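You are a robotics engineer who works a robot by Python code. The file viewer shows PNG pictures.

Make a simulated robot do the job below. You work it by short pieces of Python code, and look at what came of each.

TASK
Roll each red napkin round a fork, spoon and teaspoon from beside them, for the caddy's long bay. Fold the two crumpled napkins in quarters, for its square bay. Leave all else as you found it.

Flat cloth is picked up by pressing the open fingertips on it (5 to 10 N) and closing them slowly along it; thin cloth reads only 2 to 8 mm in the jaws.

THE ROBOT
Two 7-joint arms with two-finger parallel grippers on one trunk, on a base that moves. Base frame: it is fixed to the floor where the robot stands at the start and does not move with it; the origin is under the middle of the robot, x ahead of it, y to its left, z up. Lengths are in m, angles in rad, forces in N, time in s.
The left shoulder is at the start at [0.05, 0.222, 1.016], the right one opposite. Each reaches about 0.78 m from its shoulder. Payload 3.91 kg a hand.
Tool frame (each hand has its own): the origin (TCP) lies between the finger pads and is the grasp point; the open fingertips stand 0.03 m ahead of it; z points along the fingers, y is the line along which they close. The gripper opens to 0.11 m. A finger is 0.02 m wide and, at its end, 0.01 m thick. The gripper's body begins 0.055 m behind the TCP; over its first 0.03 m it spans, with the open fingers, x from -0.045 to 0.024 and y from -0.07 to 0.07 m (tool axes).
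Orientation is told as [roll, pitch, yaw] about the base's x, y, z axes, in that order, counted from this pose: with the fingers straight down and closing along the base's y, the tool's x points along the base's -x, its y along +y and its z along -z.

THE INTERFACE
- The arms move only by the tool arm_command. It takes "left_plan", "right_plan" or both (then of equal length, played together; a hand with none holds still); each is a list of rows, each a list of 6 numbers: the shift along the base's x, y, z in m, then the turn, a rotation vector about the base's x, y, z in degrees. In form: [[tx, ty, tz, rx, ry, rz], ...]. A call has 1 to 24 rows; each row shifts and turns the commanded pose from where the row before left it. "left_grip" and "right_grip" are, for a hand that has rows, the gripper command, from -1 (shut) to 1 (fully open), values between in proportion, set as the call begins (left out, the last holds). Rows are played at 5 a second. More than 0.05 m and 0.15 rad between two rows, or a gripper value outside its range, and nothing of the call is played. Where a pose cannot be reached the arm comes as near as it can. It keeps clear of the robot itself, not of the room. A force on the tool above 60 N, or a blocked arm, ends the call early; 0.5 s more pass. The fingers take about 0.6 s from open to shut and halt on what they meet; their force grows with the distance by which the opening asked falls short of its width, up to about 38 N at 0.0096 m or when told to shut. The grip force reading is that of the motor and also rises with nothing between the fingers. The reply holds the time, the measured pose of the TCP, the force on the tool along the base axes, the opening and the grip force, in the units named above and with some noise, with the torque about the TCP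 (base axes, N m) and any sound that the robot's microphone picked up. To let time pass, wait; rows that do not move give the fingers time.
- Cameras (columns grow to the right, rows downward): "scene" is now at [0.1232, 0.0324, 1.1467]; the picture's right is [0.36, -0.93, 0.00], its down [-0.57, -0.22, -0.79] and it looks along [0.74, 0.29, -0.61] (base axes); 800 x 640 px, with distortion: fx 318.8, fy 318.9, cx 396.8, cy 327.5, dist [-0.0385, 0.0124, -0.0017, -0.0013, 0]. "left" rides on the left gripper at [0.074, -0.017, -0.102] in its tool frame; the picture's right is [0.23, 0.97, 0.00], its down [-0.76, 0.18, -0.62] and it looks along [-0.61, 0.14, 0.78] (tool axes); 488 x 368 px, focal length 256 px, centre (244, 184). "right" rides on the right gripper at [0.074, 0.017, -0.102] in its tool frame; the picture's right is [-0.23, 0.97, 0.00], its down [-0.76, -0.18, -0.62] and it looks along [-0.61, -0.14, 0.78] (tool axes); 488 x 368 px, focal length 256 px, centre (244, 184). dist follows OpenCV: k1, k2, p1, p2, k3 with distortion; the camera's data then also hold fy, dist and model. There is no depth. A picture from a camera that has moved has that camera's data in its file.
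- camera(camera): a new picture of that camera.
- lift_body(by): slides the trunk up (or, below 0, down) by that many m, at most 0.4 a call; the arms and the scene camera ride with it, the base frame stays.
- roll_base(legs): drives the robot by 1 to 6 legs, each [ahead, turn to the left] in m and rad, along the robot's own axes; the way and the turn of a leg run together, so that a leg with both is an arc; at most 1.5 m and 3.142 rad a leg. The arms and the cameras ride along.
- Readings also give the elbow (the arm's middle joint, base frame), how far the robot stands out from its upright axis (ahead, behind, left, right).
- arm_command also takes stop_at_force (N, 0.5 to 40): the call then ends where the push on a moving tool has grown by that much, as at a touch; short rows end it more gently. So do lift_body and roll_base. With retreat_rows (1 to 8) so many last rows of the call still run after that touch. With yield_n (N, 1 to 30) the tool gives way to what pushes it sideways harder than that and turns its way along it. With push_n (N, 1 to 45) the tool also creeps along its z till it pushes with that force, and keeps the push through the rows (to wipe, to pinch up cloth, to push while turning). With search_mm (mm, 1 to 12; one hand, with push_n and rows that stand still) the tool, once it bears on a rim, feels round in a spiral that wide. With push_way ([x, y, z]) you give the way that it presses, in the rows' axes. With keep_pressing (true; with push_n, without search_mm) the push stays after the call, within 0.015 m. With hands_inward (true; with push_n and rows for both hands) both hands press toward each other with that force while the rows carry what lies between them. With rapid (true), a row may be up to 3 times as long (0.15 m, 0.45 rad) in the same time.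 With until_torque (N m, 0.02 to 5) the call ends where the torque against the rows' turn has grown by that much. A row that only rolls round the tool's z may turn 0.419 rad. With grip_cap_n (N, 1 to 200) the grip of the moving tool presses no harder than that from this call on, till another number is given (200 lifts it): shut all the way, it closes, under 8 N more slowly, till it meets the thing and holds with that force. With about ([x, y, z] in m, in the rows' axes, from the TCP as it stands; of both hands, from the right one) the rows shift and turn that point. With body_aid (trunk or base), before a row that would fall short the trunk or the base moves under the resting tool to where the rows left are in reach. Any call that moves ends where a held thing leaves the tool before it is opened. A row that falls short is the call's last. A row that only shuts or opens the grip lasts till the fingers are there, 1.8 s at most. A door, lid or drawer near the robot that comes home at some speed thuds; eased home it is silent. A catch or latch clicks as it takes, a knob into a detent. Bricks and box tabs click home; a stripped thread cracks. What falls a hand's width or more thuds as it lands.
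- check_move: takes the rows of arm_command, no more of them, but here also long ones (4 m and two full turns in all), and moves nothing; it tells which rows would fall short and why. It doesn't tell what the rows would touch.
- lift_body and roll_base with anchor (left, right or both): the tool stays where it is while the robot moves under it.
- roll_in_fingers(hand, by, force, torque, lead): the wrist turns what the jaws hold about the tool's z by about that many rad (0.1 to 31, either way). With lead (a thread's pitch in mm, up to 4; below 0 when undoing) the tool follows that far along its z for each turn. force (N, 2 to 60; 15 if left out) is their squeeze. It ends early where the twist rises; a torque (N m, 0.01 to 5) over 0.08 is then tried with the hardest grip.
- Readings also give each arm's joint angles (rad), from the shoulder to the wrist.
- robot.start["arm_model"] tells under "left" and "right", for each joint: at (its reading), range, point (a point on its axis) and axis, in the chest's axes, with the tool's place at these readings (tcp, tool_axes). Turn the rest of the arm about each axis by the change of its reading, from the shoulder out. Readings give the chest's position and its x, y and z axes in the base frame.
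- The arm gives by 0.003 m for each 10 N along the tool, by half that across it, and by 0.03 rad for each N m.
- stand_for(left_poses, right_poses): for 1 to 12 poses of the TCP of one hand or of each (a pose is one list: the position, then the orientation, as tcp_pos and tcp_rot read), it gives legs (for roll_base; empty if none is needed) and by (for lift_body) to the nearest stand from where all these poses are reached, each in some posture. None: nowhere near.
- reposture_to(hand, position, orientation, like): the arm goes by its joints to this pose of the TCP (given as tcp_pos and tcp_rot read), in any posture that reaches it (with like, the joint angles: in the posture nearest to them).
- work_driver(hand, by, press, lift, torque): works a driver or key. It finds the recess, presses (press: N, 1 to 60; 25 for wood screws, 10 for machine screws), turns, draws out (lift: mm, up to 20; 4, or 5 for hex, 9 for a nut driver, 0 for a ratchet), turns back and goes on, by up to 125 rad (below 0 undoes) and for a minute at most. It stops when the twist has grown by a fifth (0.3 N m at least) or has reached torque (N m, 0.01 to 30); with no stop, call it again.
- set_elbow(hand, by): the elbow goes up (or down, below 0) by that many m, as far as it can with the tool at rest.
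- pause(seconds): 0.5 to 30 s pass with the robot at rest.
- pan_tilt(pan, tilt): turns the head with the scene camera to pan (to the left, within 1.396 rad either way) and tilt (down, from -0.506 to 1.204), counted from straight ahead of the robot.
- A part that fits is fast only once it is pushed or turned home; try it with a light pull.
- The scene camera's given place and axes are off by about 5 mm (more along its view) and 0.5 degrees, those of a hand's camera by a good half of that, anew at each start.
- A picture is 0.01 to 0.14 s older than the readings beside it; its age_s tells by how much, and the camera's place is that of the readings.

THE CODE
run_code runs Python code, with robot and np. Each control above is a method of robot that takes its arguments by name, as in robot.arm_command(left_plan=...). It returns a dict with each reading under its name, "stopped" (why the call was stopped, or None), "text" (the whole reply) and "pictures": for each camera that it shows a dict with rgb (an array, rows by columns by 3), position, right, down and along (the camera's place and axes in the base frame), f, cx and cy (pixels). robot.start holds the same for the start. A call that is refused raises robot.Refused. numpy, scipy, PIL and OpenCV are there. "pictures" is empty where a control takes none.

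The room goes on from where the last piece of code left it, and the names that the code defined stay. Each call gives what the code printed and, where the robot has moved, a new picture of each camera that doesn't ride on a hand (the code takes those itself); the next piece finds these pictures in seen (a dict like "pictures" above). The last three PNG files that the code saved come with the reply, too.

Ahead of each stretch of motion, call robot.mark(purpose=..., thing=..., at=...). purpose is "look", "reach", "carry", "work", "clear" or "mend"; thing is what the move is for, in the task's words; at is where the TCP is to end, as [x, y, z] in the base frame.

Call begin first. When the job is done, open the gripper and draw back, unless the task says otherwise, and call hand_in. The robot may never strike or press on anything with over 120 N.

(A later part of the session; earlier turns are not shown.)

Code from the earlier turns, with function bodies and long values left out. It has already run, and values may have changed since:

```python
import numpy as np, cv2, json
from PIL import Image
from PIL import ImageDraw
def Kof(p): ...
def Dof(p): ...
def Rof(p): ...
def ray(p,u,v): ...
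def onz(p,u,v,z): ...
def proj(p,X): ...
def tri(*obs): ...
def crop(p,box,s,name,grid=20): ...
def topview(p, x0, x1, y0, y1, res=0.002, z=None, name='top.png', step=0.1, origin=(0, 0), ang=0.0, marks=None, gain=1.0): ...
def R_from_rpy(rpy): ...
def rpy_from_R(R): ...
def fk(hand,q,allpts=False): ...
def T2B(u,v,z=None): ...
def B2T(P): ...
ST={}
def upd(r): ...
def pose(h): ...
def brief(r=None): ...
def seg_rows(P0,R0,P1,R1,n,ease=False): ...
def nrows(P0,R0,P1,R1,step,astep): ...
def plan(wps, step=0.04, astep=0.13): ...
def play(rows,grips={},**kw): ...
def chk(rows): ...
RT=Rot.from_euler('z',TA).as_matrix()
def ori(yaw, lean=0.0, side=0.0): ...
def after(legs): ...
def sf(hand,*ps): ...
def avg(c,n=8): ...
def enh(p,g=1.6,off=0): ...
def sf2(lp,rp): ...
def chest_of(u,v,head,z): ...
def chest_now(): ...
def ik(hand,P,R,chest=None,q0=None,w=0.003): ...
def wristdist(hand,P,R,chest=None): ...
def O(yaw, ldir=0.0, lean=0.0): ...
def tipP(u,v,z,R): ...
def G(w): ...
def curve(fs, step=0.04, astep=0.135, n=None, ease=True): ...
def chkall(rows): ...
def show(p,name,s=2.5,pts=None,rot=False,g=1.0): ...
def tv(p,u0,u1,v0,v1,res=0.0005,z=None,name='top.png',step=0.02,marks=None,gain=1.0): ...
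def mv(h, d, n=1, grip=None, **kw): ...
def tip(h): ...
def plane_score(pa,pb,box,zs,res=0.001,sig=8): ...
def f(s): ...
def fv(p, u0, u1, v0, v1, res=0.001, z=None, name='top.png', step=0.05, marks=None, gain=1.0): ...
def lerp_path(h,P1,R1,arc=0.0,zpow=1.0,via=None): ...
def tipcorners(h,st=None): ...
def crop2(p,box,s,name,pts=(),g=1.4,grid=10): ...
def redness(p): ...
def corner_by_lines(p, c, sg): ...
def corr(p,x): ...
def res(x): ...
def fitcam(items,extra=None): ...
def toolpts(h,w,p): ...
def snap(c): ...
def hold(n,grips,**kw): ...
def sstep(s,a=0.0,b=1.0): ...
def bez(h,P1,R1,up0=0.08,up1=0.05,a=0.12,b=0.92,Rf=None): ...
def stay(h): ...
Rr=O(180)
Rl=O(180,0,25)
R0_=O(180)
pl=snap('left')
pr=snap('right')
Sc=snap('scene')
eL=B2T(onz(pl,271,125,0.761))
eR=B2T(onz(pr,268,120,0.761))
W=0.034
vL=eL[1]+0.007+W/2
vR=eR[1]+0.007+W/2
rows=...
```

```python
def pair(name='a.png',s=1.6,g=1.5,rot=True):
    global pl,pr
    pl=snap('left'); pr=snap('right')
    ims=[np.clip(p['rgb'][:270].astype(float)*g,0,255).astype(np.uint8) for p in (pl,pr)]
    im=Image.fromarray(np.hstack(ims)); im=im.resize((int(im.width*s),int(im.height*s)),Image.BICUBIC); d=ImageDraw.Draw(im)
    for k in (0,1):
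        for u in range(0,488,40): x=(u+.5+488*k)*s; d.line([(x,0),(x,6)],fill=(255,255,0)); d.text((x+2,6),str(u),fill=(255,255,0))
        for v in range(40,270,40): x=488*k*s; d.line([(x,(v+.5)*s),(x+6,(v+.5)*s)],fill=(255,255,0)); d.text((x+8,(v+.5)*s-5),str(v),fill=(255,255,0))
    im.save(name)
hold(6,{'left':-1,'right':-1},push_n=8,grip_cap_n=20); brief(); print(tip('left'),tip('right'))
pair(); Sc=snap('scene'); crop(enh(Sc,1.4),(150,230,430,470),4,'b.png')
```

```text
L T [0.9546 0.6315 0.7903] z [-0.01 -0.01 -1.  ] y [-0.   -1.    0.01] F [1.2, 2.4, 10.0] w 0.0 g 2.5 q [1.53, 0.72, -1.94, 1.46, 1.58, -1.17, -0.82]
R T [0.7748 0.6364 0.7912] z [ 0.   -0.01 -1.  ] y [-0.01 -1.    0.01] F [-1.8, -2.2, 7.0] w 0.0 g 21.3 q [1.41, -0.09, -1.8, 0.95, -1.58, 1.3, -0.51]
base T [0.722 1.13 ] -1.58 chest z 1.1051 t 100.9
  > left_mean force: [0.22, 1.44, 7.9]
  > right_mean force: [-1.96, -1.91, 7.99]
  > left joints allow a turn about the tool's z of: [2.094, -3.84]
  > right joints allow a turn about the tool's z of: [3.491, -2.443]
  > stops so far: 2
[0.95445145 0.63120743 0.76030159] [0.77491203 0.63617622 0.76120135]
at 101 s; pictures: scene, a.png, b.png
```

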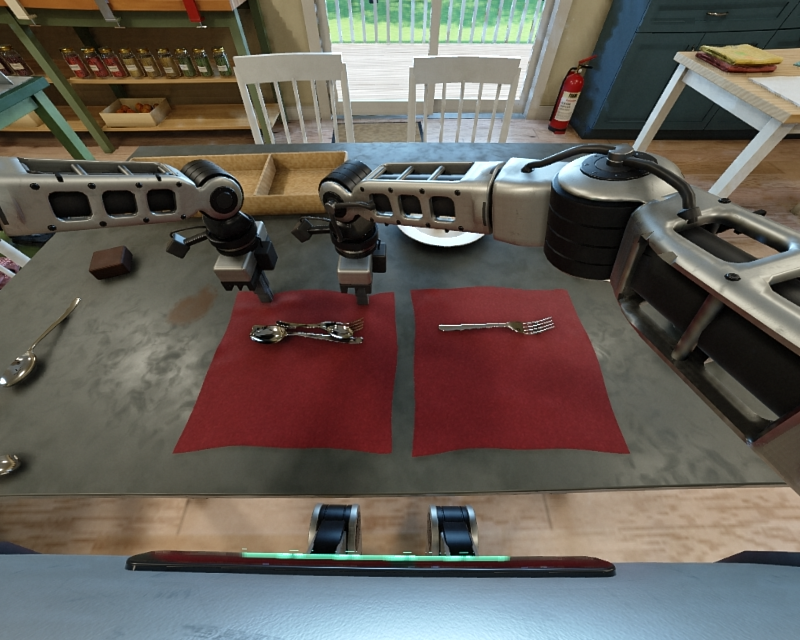

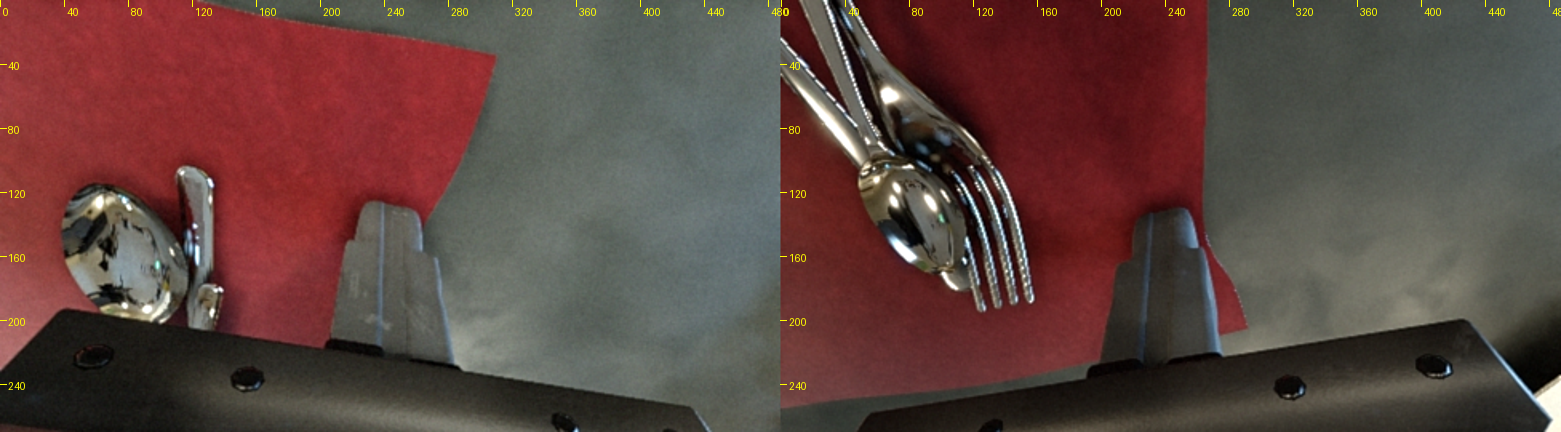

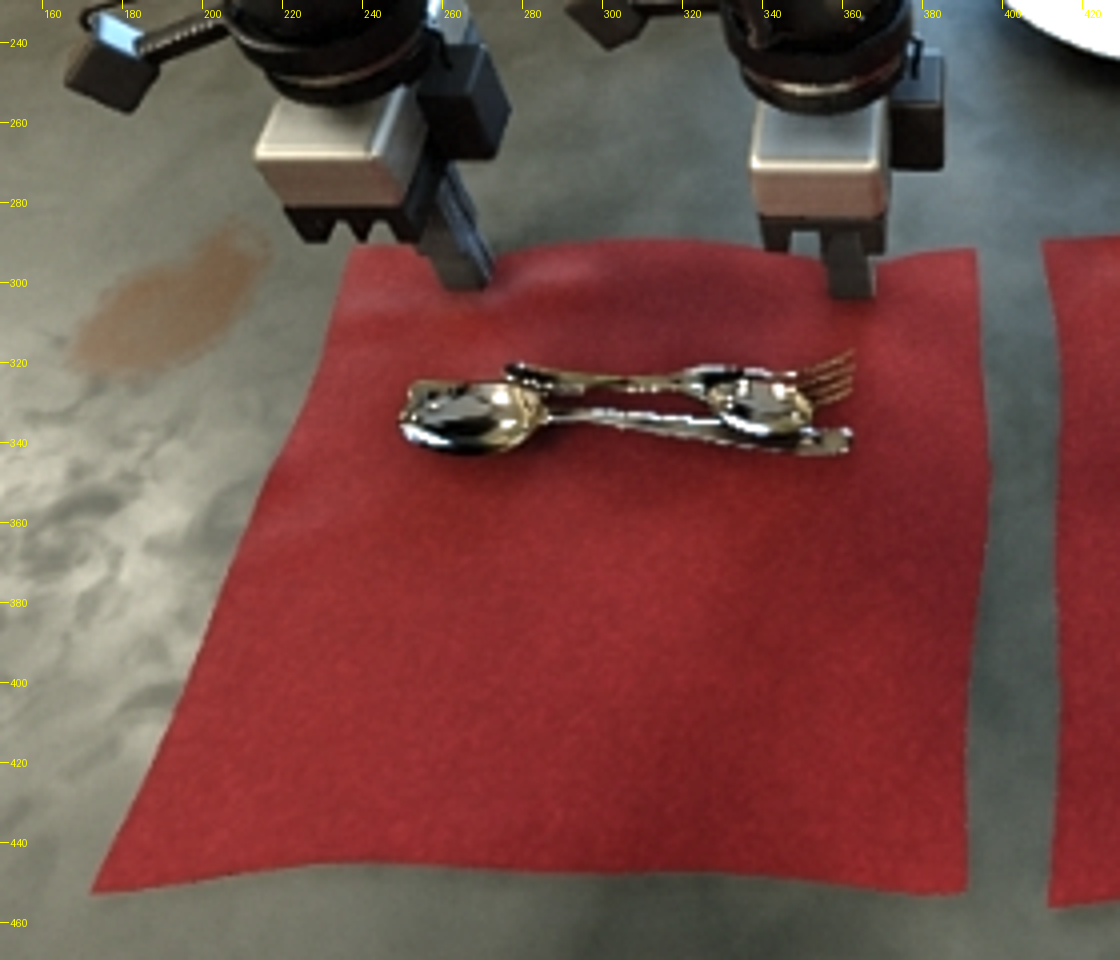

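```python
def both(d,n,grips={},dr=None,**kw):
    v=RT@np.array(d,float)/n; w=v if dr is None else RT@np.array(dr,float)/n
    return play({'left':[list(v)+[0,0,0]]*n,'right':[list(w)+[0,0,0]]*n},grips,**kw)
both([0,0.004,0.02],3); brief()
pair(); Sc=snap('scene'); crop(enh(Sc,1.4),(150,230,430,470),4,'b.png')
```

```text
L T [0.9548 0.6362 0.8059] z [-0.01 -0.   -1.  ] y [-0. -1.  0.] F [2.8, 2.3, -0.8] w 0.0 g 1.8 q [1.56, 0.75, -1.92, 1.51, 1.59, -1.21, -0.81]
R T [0.774  0.6402 0.8075] z [ 0.   -0.01 -1.  ] y [-0.01 -1.    0.  ] F [0.3, 0.1, -0.4] w 0.0 g 21.2 q [1.45, -0.07, -1.78, 1.01, -1.57, 1.33, -0.48]
base T [0.722 1.13 ] -1.58 chest z 1.105 t 101.9
  > left joints allow a turn about the tool's z of: [2.094, -3.84]
  > right joints allow a turn about the tool's z of: [3.491, -2.443]
  > stops so far: 2
at 102 s; pictures: scene, a.png, b.png
```

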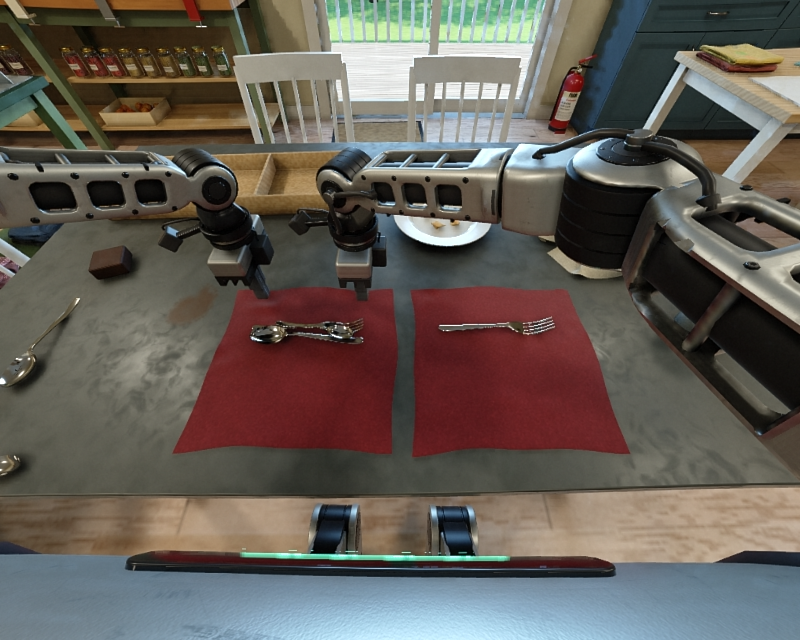

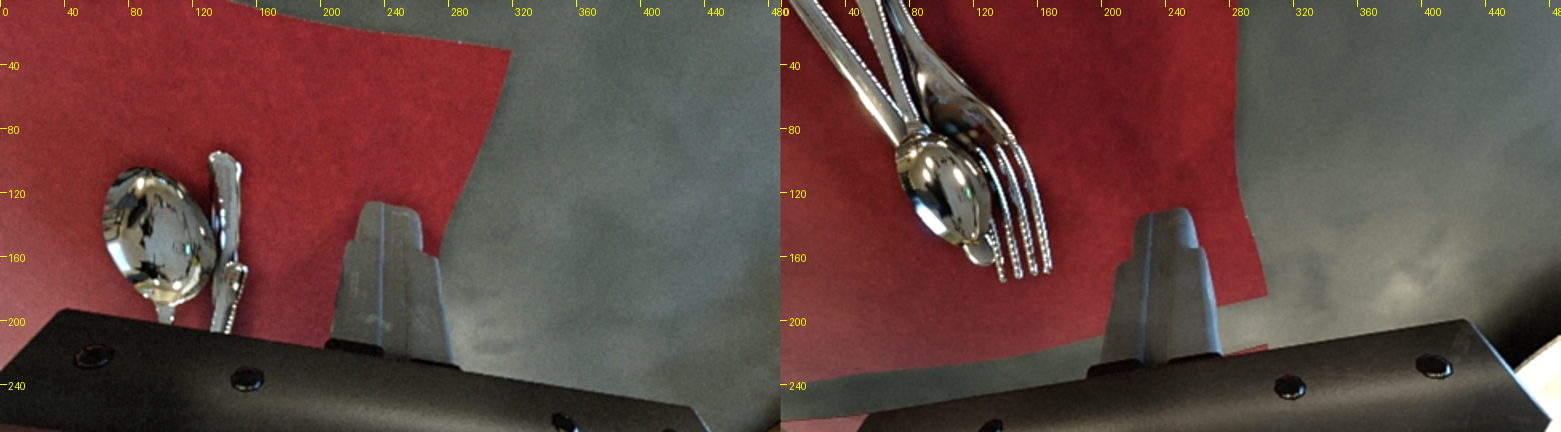

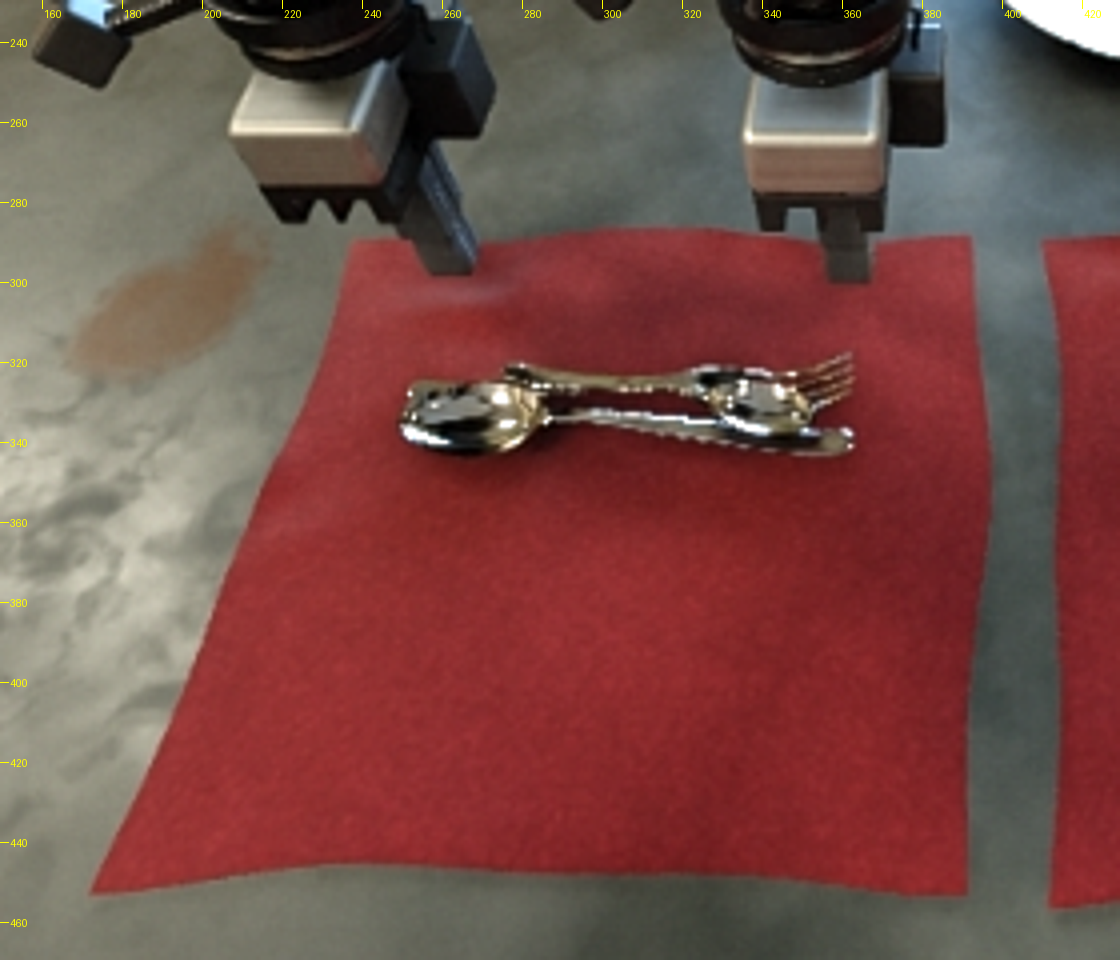

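```python
for o in [[(Sc,237,289),(pl,319.5,31.5)],[(Sc,392.5,288.5),(pr,304,184.5)]]:
    X,e=tri(*o); print(B2T(X).round(4),e)
crop(enh(pl,1.8),(180,90,330,220),6,'a.png',10); crop(enh(pr,1.8),(180,90,330,220),6,'b.png',10)
```

```text
[1.016  0.6079 0.7618] [0.0003, 0.0003]
[0.7196 0.6041 0.7585] [0.0008, 0.0008]
at 102 s; pictures: a.png, b.png
```

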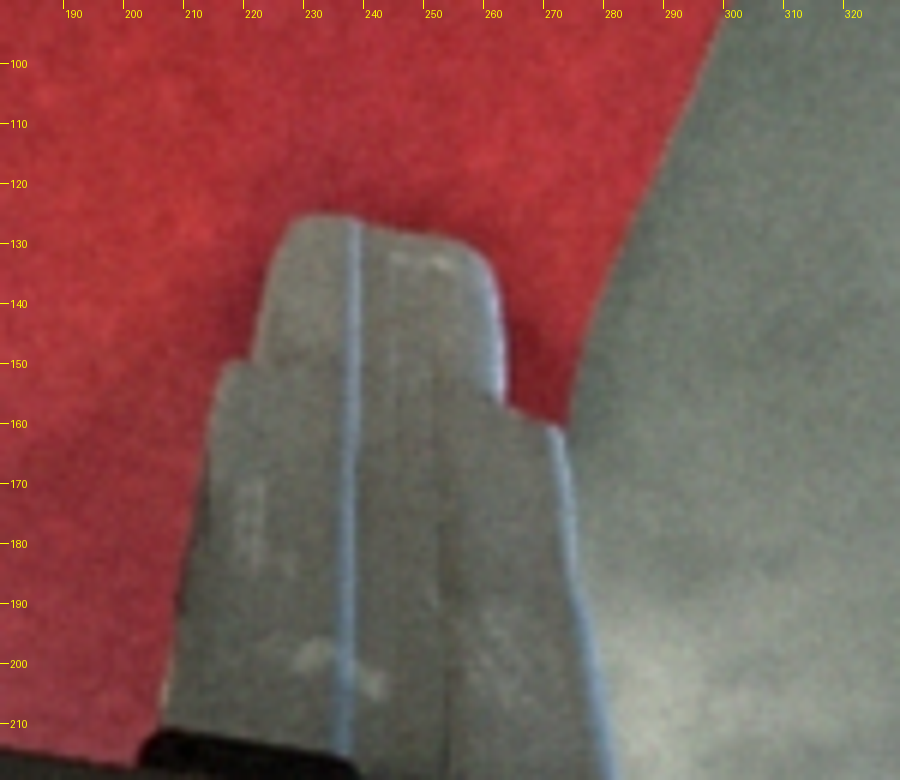

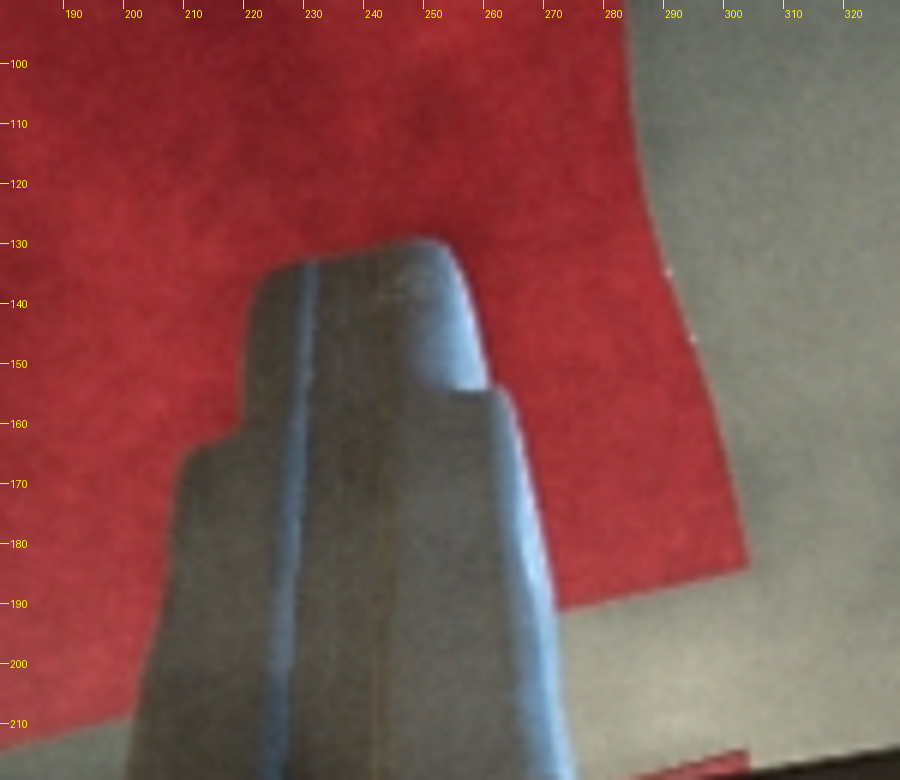

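```python
eL=B2T(onz(pl,279,135,0.761)); eR=B2T(onz(pr,289,133,0.761)); fk_=B2T(onz(pl,151,150,0.766)); fk2=B2T(onz(pr,168,165,0.778)); fk3=B2T(onz(pr,150,95,0.765)); print(eL,eR,fk_,fk2,fk3)
```

```text
[0.9575215 0.6099185 0.761    ] [0.76694963 0.61053086 0.761     ] [0.93205888 0.68719193 0.766     ] [0.77188615 0.687191   0.778     ] [0.81088839 0.68411147 0.765     ]
at 102 s; pictures: none, as the robot has not moved
```

```python
robot.mark(purpose='mend',thing='red napkin',at=[float(x) for x in tipP(0.982,0.647,0.761,R0_)])
WL,WR=0.066,0.078; vL=0.679-WL/2; vR=0.679-WR/2
rows=plan({'left':[(tipP(0.982,vL,0.776,R0_),R0_),(tipP(0.982,vL,0.7615,R0_),R0_)],'right':[(tipP(0.748,vR,0.776,R0_),R0_),(tipP(0.748,vR,0.762,R0_),R0_)]},step=[0.014,0.005])
play(rows,{'left':G(WL),'right':G(WR)})
play({h:[[0.]*6]*4 for h in ('left','right')},push_n=8); brief(); print(tip('left'),tip('right')); pair('c.png')
t0=ST['time_s']
hold(12,{'left':-1,'right':-1},push_n=8,grip_cap_n=7); brief(); print(tip('left'),tip('right'))
pair(); Sc=snap('scene'); crop(enh(Sc,1.4),(150,230,430,470),4,'b.png')
```

```text
L T [0.9825 0.6457 0.7903] z [ 0. -0. -1.] y [-0. -1.  0.] F [2.1, 0.7, 9.2] w 0.0664 g 0.1 q [1.53, 0.81, -1.93, 1.52, 1.56, -1.18, -0.85]
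R T [0.7481 0.6405 0.7909] z [ 0.  0. -1.] y [-0. -1. -0.] F [0.4, 0.3, 7.5] w 0.0783 g 0.0 q [1.42, 0.0, -1.8, 1.07, -1.58, 1.3, -0.5]
base T [0.722 1.13 ] -1.58 chest z 1.1052 t 104.7
  > left_mean force: [1.45, 0.88, 6.21]
  > right_mean force: [-0.06, 0.71, 6.14]
  > left joints allow a turn about the tool's z of: [2.094, -3.84]
  > right joints allow a turn about the tool's z of: [3.491, -2.443]
  > stops so far: 2
[0.98258947 0.64565763 0.76030024] [0.7481425  0.64069619 0.76090043]
L T [0.9816 0.6456 0.7904] z [-0. -0. -1.] y [-0. -1.  0.] F [0.0, 1.3, 7.7] w 0.0023 g 8.4 q [1.52, 0.82, -1.92, 1.52, 1.56, -1.18, -0.85]
R T [0.7488 0.6407 0.7912] z [ 0. -0. -1.] y [-0. -1.  0.] F [0.9, -0.1, 8.7] w 0.0072 g 4.2 q [1.43, 0.0, -1.8, 1.08, -1.59, 1.3, -0.49]
base T [0.722 1.13 ] -1.58 chest z 1.1052 t 112.1
  > left_mean force: [0.12, 1.41, 7.9]
  > right_mean force: [0.97, -0.3, 8.02]
  > left joints allow a turn about the tool's z of: [2.094, -3.84]
  > right joints allow a turn about the tool's z of: [3.491, -2.443]
  > stops so far: 2
[0.98155508 0.64557354 0.76040019] [0.74892029 0.64059993 0.76120027]
at 112 s; pictures: scene, c.png, a.png, b.png
```

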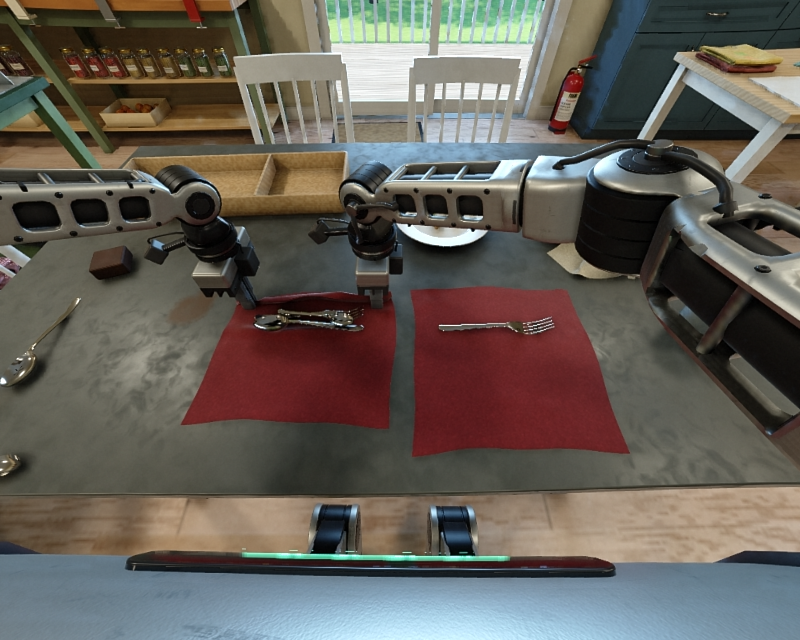

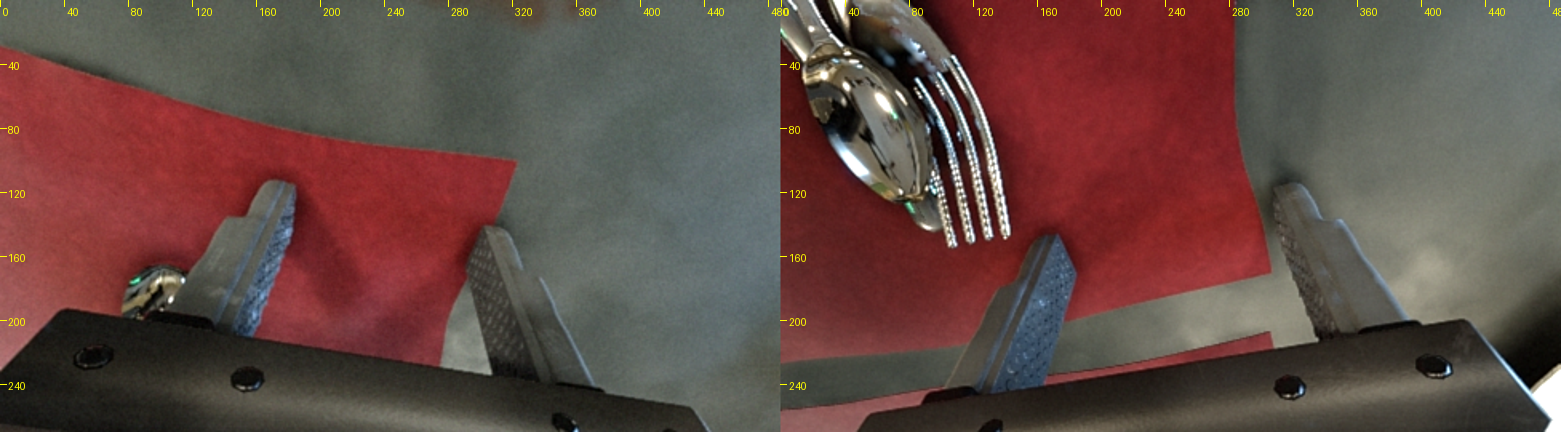

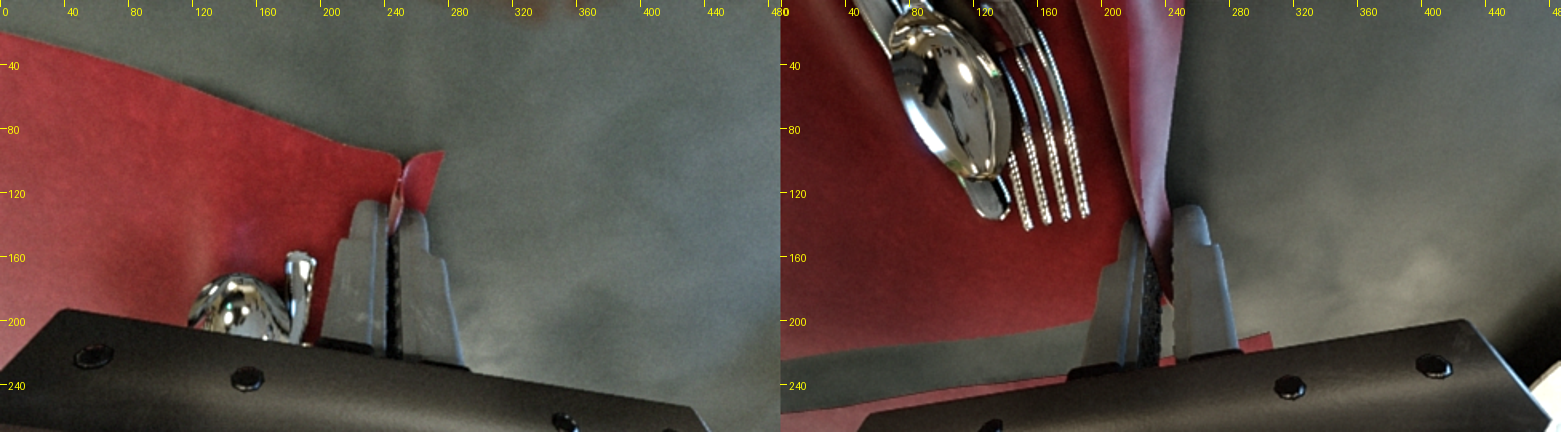

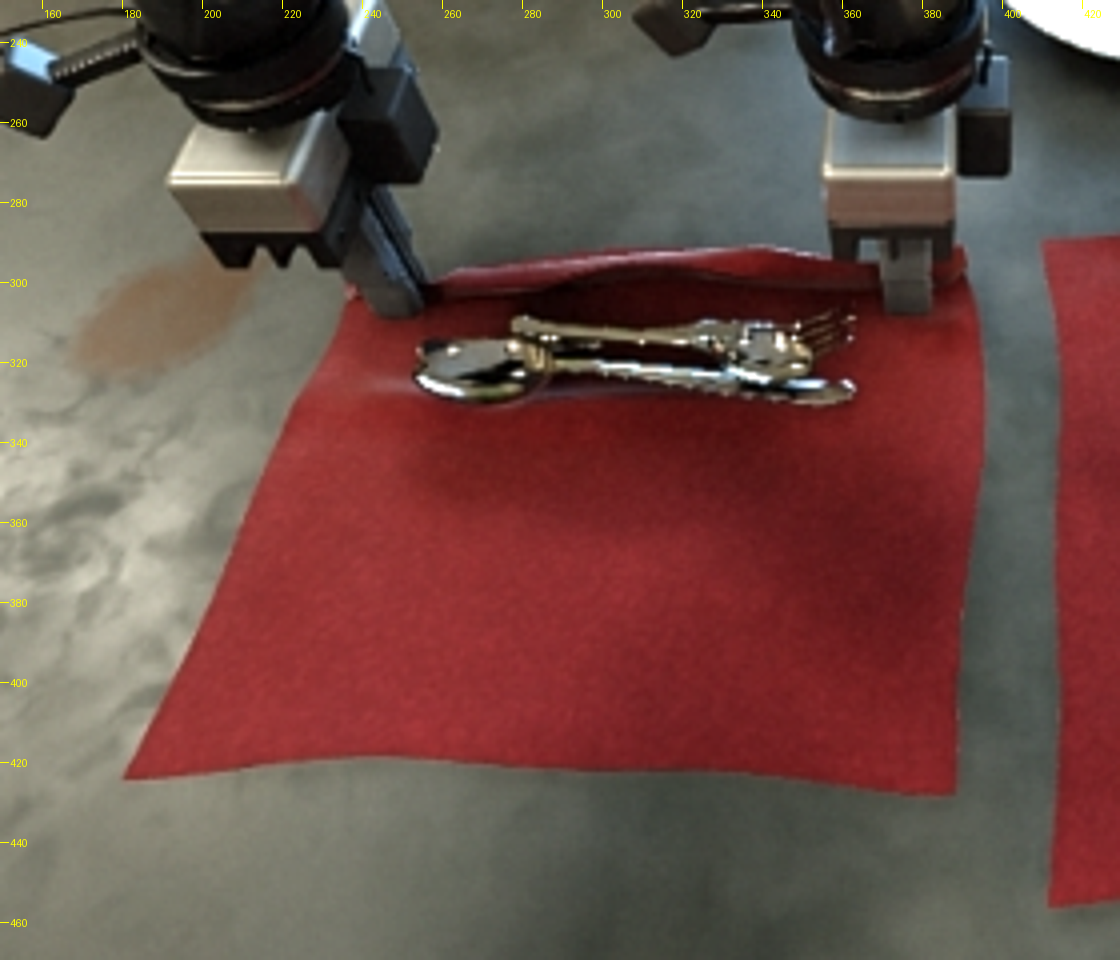

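```python
fv(Sc,0.68,1.05,0.55,0.93,0.0005,z=0.768,gain=1.4,step=0.02)
print(B2T(onz(pl,196,165,0.765)),B2T(onz(pl,118,200,0.772)),B2T(onz(pr,192,133,0.78)),B2T(onz(pr,108,110,0.765)))
print(tri((Sc,237,303),(pl,277,95))[0], B2T(onz(pl,277,95,0.761)))
Image.fromarray(np.hstack([np.clip(p['rgb'][0:220,170:310]*1.8,0,255).astype(np.uint8) for p in (pl,pr)])).resize((1400,1100),Image.BICUBIC).save('a.png')
```

```text
[0.96418829 0.66678792 0.765     ] [0.93203753 0.71078396 0.772     ] [0.77179623 0.65980399 0.78      ] [0.78730171 0.70254152 0.765     ]
[1.34892202 0.6151032  0.75213558] [1.01348324 0.6317413  0.761     ]
at 112 s; pictures: top.png, a.png
```

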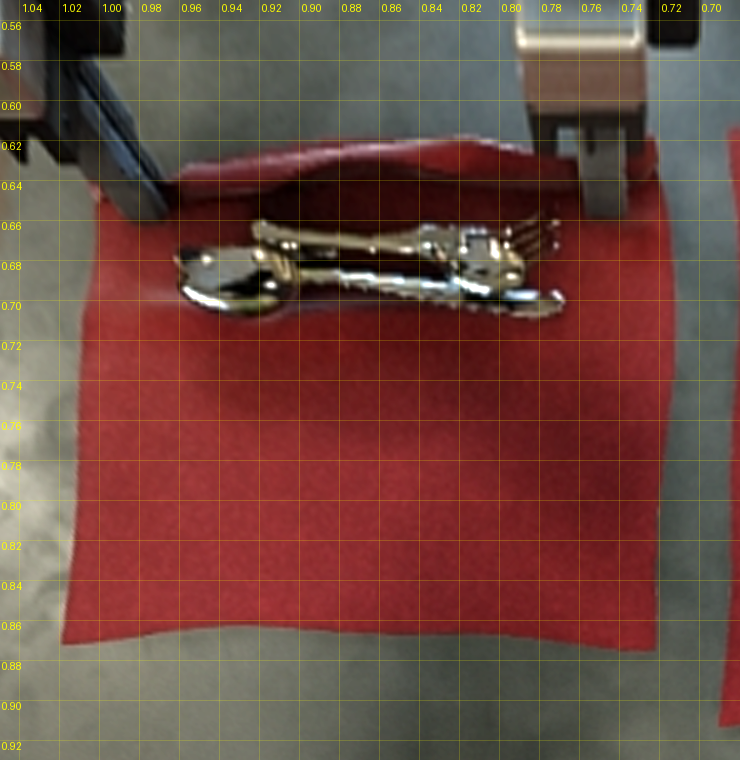

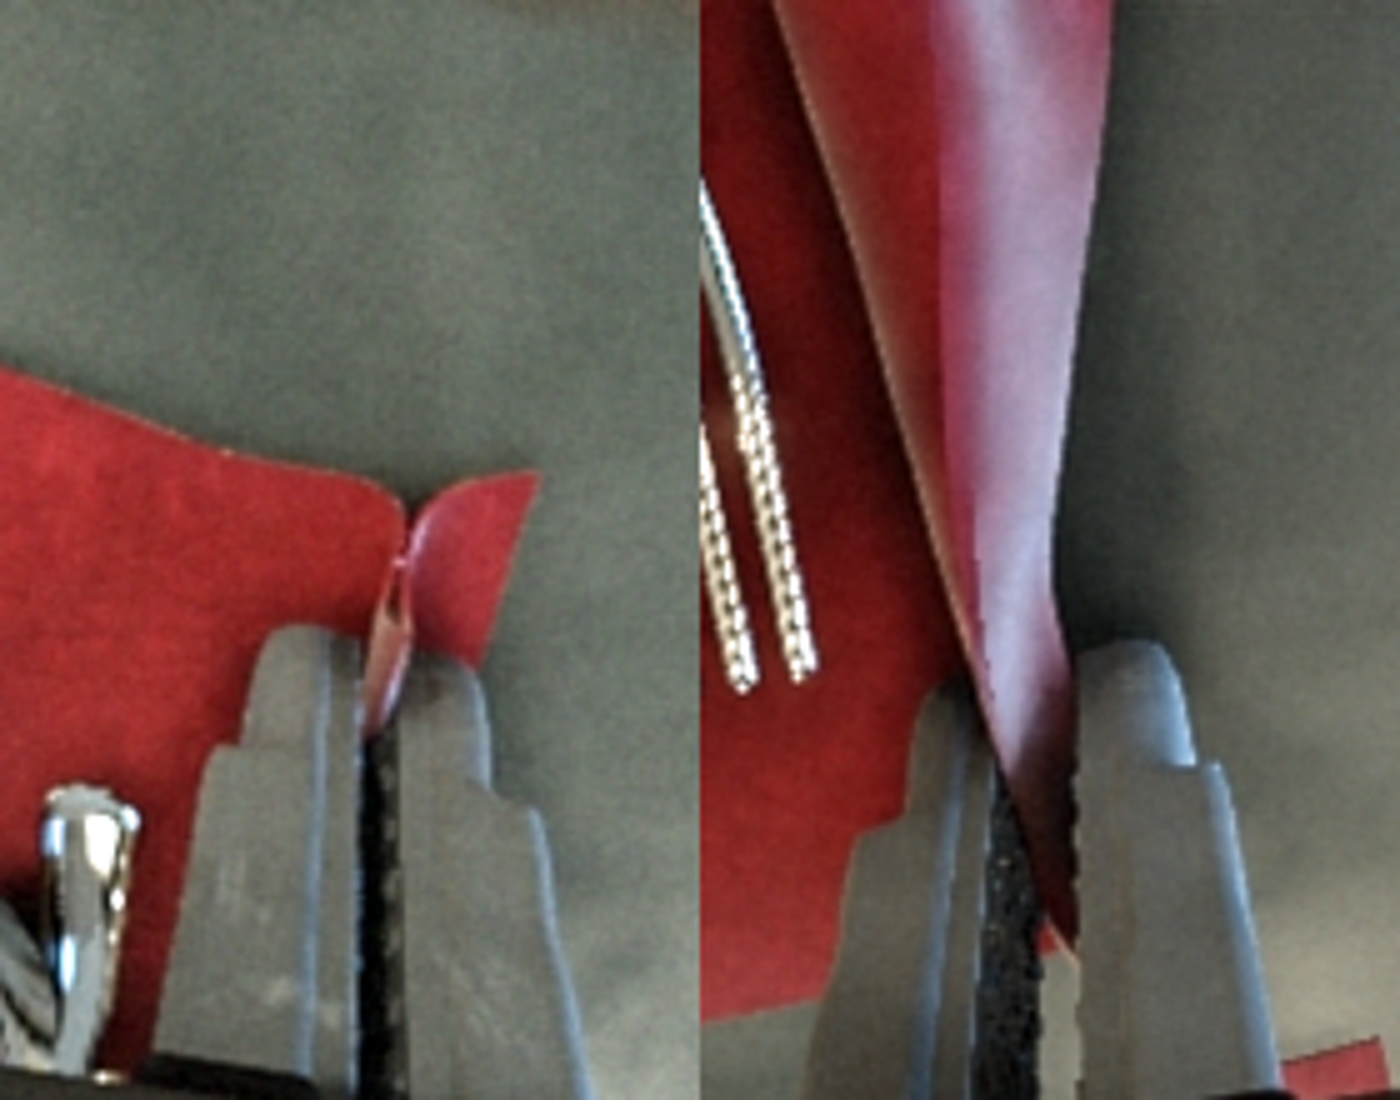

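```python
hold(3,{'left':-1,'right':-1},grip_cap_n=20); print(ST['left_width'],ST['right_width'],ST['left_finger_force'],ST['right_finger_force'])
def tpath(h,pts,yaw=180,ldir=-90):
    # pts: (u,v,z,lean) of the fingertip centre, from the present pose on; smooth interpolation
    from scipy.interpolate import PchipInterpolator
    t=tip(h); R=RT.T@pose(h)[1]; a=np.radians(ldir); l0=np.degrees(np.arctan2(R[0,2]*np.cos(a)+R[1,2]*np.sin(a),-R[2,2]))
    A=np.array([list(t)+[l0]]+[list(p) for p in pts],float); ip=PchipInterpolator(np.linspace(0,1,len(A)),A)
    def f(s):
        u,v,z,l=ip(s); R=O(yaw,ldir,l); return tipP(u,v,z,R),R
    return f
robot.mark(purpose='work',thing='red napkin',at=[float(x) for x in tipP(0.982,0.677,0.789,O(180,-90,50))])
fs={'left':tpath('left',[(0.982,0.650,0.780,12),(0.982,0.663,0.790,32),(0.982,0.677,0.790,50)]),
    'right':tpath('right',[(0.748,0.646,0.780,12),(0.748,0.660,0.790,32),(0.748,0.675,0.790,50)])}
rows=curve(fs,step=0.012,astep=0.1); print(len(rows['left']),chkall(rows))
play(rows); brief(); print(tip('left'),tip('right'))
pair(); Sc=snap('scene'); crop(enh(Sc,1.4),(150,230,430,470),4,'b.png')
```

```text
0.0023 0.0021 18.4 38.0
10 every row is in reach
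L T [0.9827 0.7004 0.8038] z [ 0.   -0.76 -0.65] y [ 0.   -0.65  0.76] F [1.4, 1.2, -1.0] w 0.0023 g 18.4 q [1.29, 1.2, -1.99, 2.22, 0.04, -1.0, 0.14]
R T [0.7475 0.6979 0.8048] z [-0.   -0.77 -0.64] y [ 0.   -0.64  0.77] F [2.4, -1.4, -1.0] w 0.0022 g 19.5 q [1.51, 0.01, -2.14, 1.83, -2.63, 1.46, 0.6]
base T [0.722 1.13 ] -1.58 chest z 1.1056 t 115.3
  > left joints allow a turn about the tool's z of: [3.491, -3.142]
  > right joints allow a turn about the tool's z of: [2.618, -4.014]
  > stops so far: 2
[0.98281184 0.67754511 0.78431801] [0.74739012 0.67488319 0.78554716]
at 115 s; pictures: scene, a.png, b.png
```

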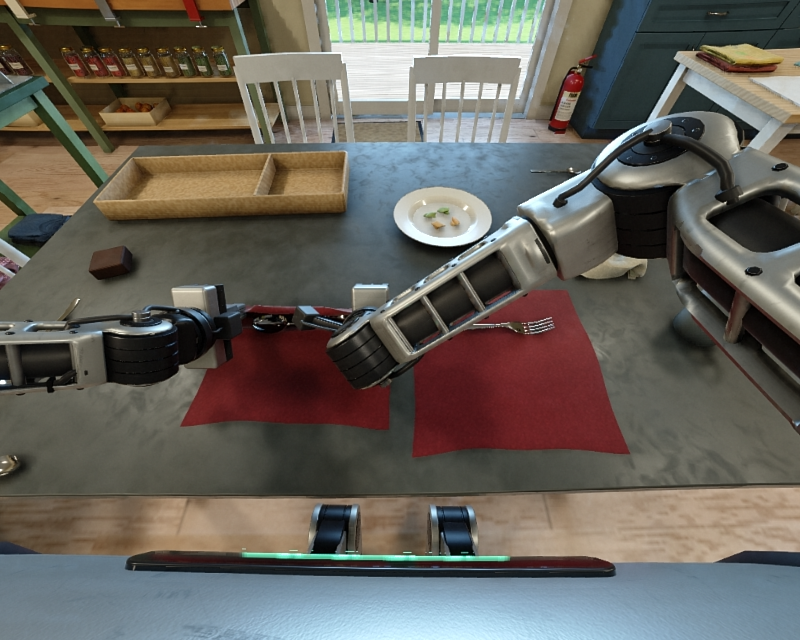

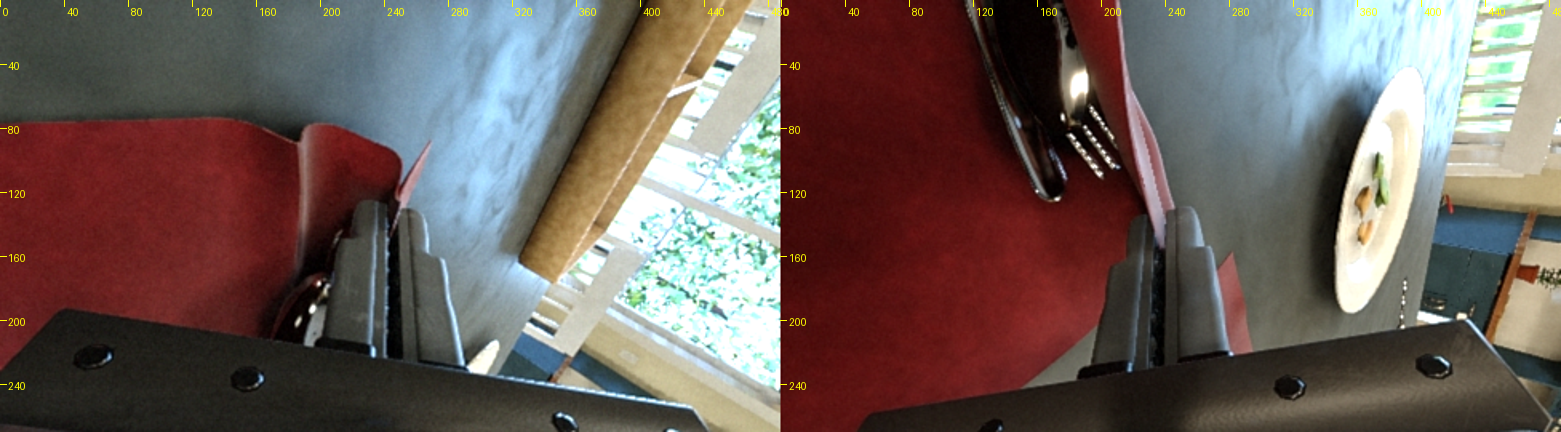

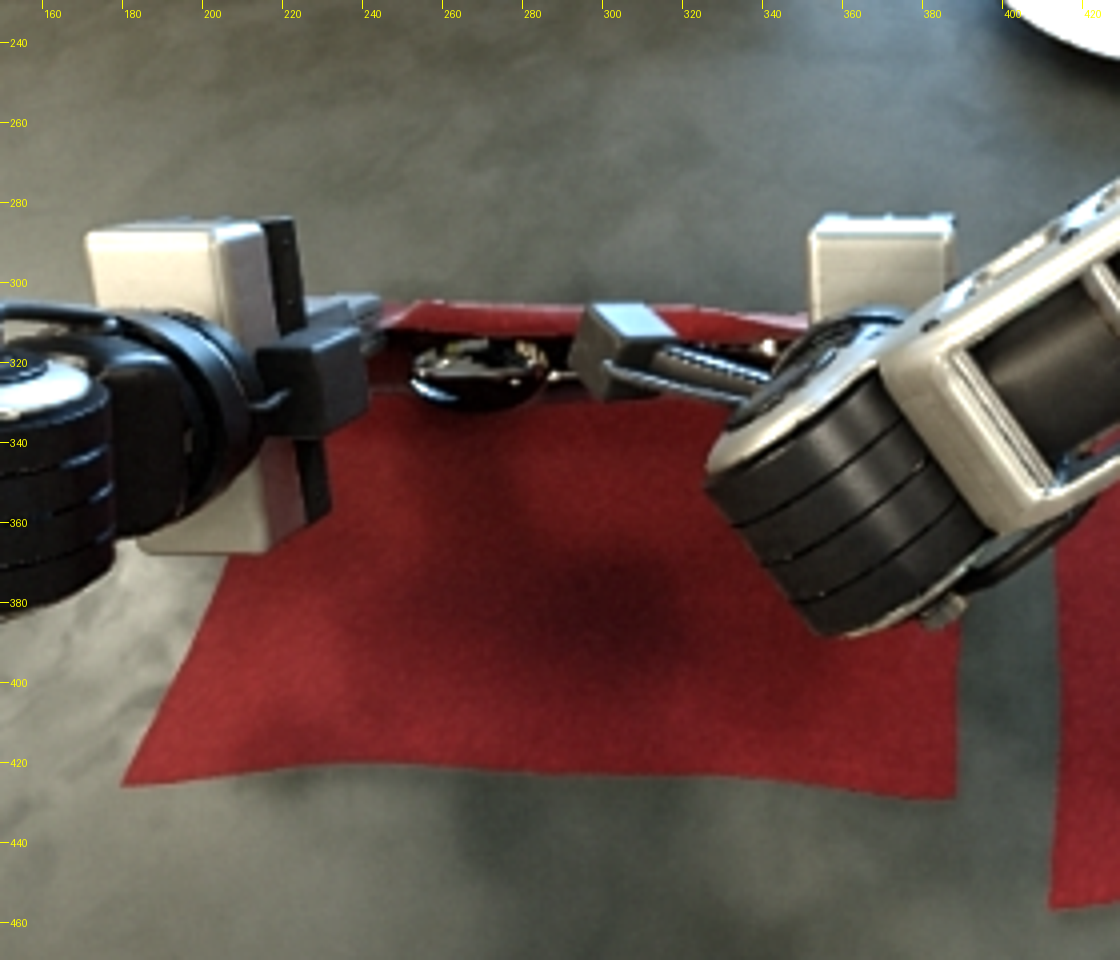

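```python
pl=snap('left'); pr=snap('right')
Image.fromarray(np.hstack([np.clip((p['rgb'][0:240,130:310]/255.)**0.6*300,0,255).astype(np.uint8) for p in (pl,pr)])).resize((1620,1080),Image.BICUBIC).save('a.png')
def onu(p,x,y,u):
    o,d=ray(p,x,y); o=B2T(o); d=RT.T@d; return (o+d*(u-o[0])/d[0]).round(4)
for q in [(130,74),(160,76),(188,88),(192,80),(205,77),(230,88),(248,98),(251,110),(249,125),(253,122),(269,88)]: print(q,onu(pl,*q,1.012))
```

```text
(130, 74) [1.012  0.7213 0.7483]
(160, 76) [1.012  0.709  0.7529]
(188, 88) [1.012  0.7052 0.7684]
(192, 80) [1.012  0.696  0.7606]
(205, 77) [1.012  0.6854 0.7585]
(230, 88) [1.012  0.6826 0.7742]
(248, 98) [1.012  0.6829 0.7867]
(251, 110) [1.012  0.6931 0.7968]
(249, 125) [1.012  0.7059 0.8061]
(253, 122) [1.012  0.702  0.8051]
(269, 88) [1.012  0.6564 0.7808]
at 115 s; pictures: a.png
```

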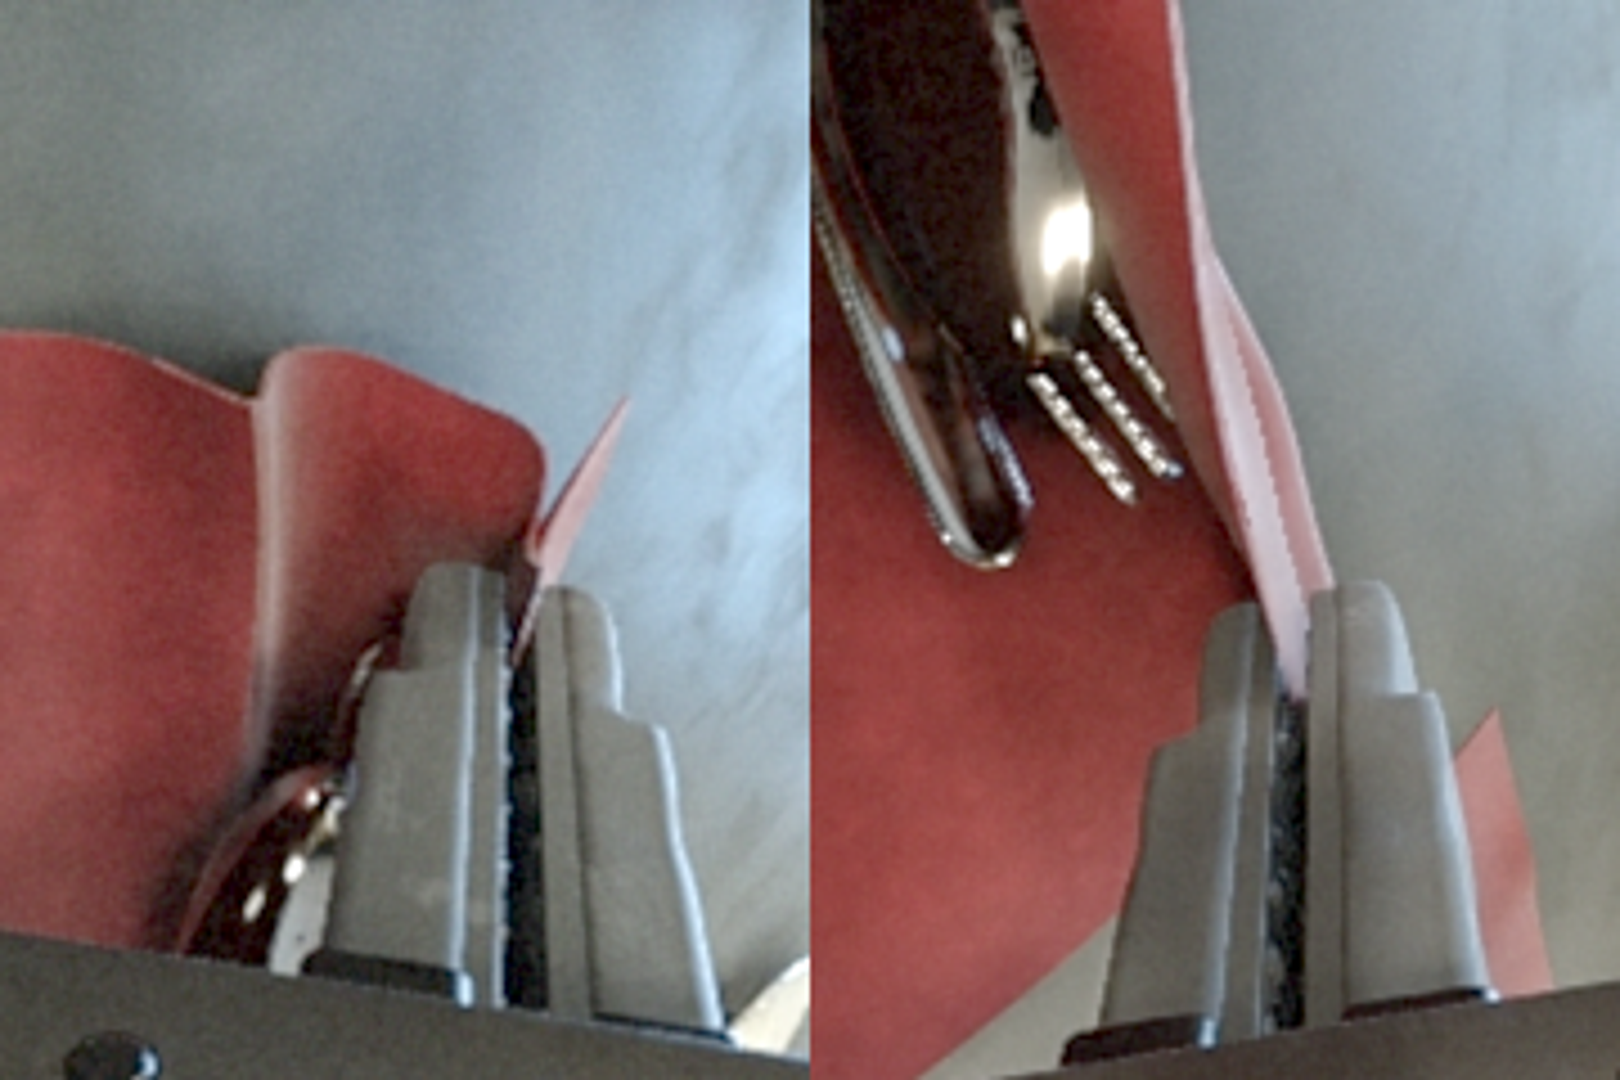

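```python
both([0,0.002,0.006],2,{'left':G(0.035),'right':G(0.035)}); hold(2,{'left':G(0.035),'right':G(0.035)}); brief(); print(tip('left'),tip('right'))
def zoom2(name='a.png',box=(130,0,340,240),s=3.8):
    global pl,pr
    pl=snap('left'); pr=snap('right')
    im=Image.fromarray(np.hstack([np.clip((p['rgb'][box[1]:box[3],box[0]:box[2]]/255.)**0.6*290,0,255).astype(np.uint8) for p in (pl,pr)]))
    im=im.resize((int(im.width*s),int(im.height*s)),Image.BICUBIC); d=ImageDraw.Draw(im); w=box[2]-box[0]
    for k in (0,1):
        for u in range((box[0]//20+1)*20,box[2],20): x=(u+.5-box[0]+w*k)*s; d.line([(x,0),(x,6)],fill=(255,255,0)); d.text((x+2,6),str(u),fill=(255,255,0))
        for v in range((box[1]//20+1)*20,box[3],20): x=w*k*s; y=(v+.5-box[1])*s; d.line([(x,y),(x+6,y)],fill=(255,255,0)); d.text((x+8,y-5),str(v),fill=(255,255,0))
    im.save(name)
zoom2(); Sc=snap('scene'); crop(enh(Sc,1.4),(150,230,430,470),4,'b.png')
```

```text
L T [0.9829 0.7022 0.8101] z [ 0.   -0.76 -0.65] y [ 0.   -0.65  0.76] F [2.0, 0.4, -0.7] w 0.0354 g 0.2 q [1.3, 1.21, -1.98, 2.24, 0.05, -1.01, 0.12]
R T [0.7475 0.7003 0.811 ] z [-0.   -0.77 -0.64] y [ 0.   -0.64  0.77] F [2.1, -0.2, -2.4] w 0.0352 g 0.0 q [1.52, 0.02, -2.13, 1.85, -2.62, 1.47, 0.59]
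base T [0.722 1.13 ] -1.58 chest z 1.1056 t 116.8
  > left_mean force: [1.99, 0.42, -0.71]
  > right_mean force: [2.31, -0.08, -2.33]
  > left joints allow a turn about the tool's z of: [3.316, -3.142]
  > right joints allow a turn about the tool's z of: [2.618, -4.014]
  > stops so far: 2
[0.98300047 0.67934634 0.79061801] [0.74741367 0.6773346  0.79174716]
at 117 s; pictures: scene, a.png, b.png
```

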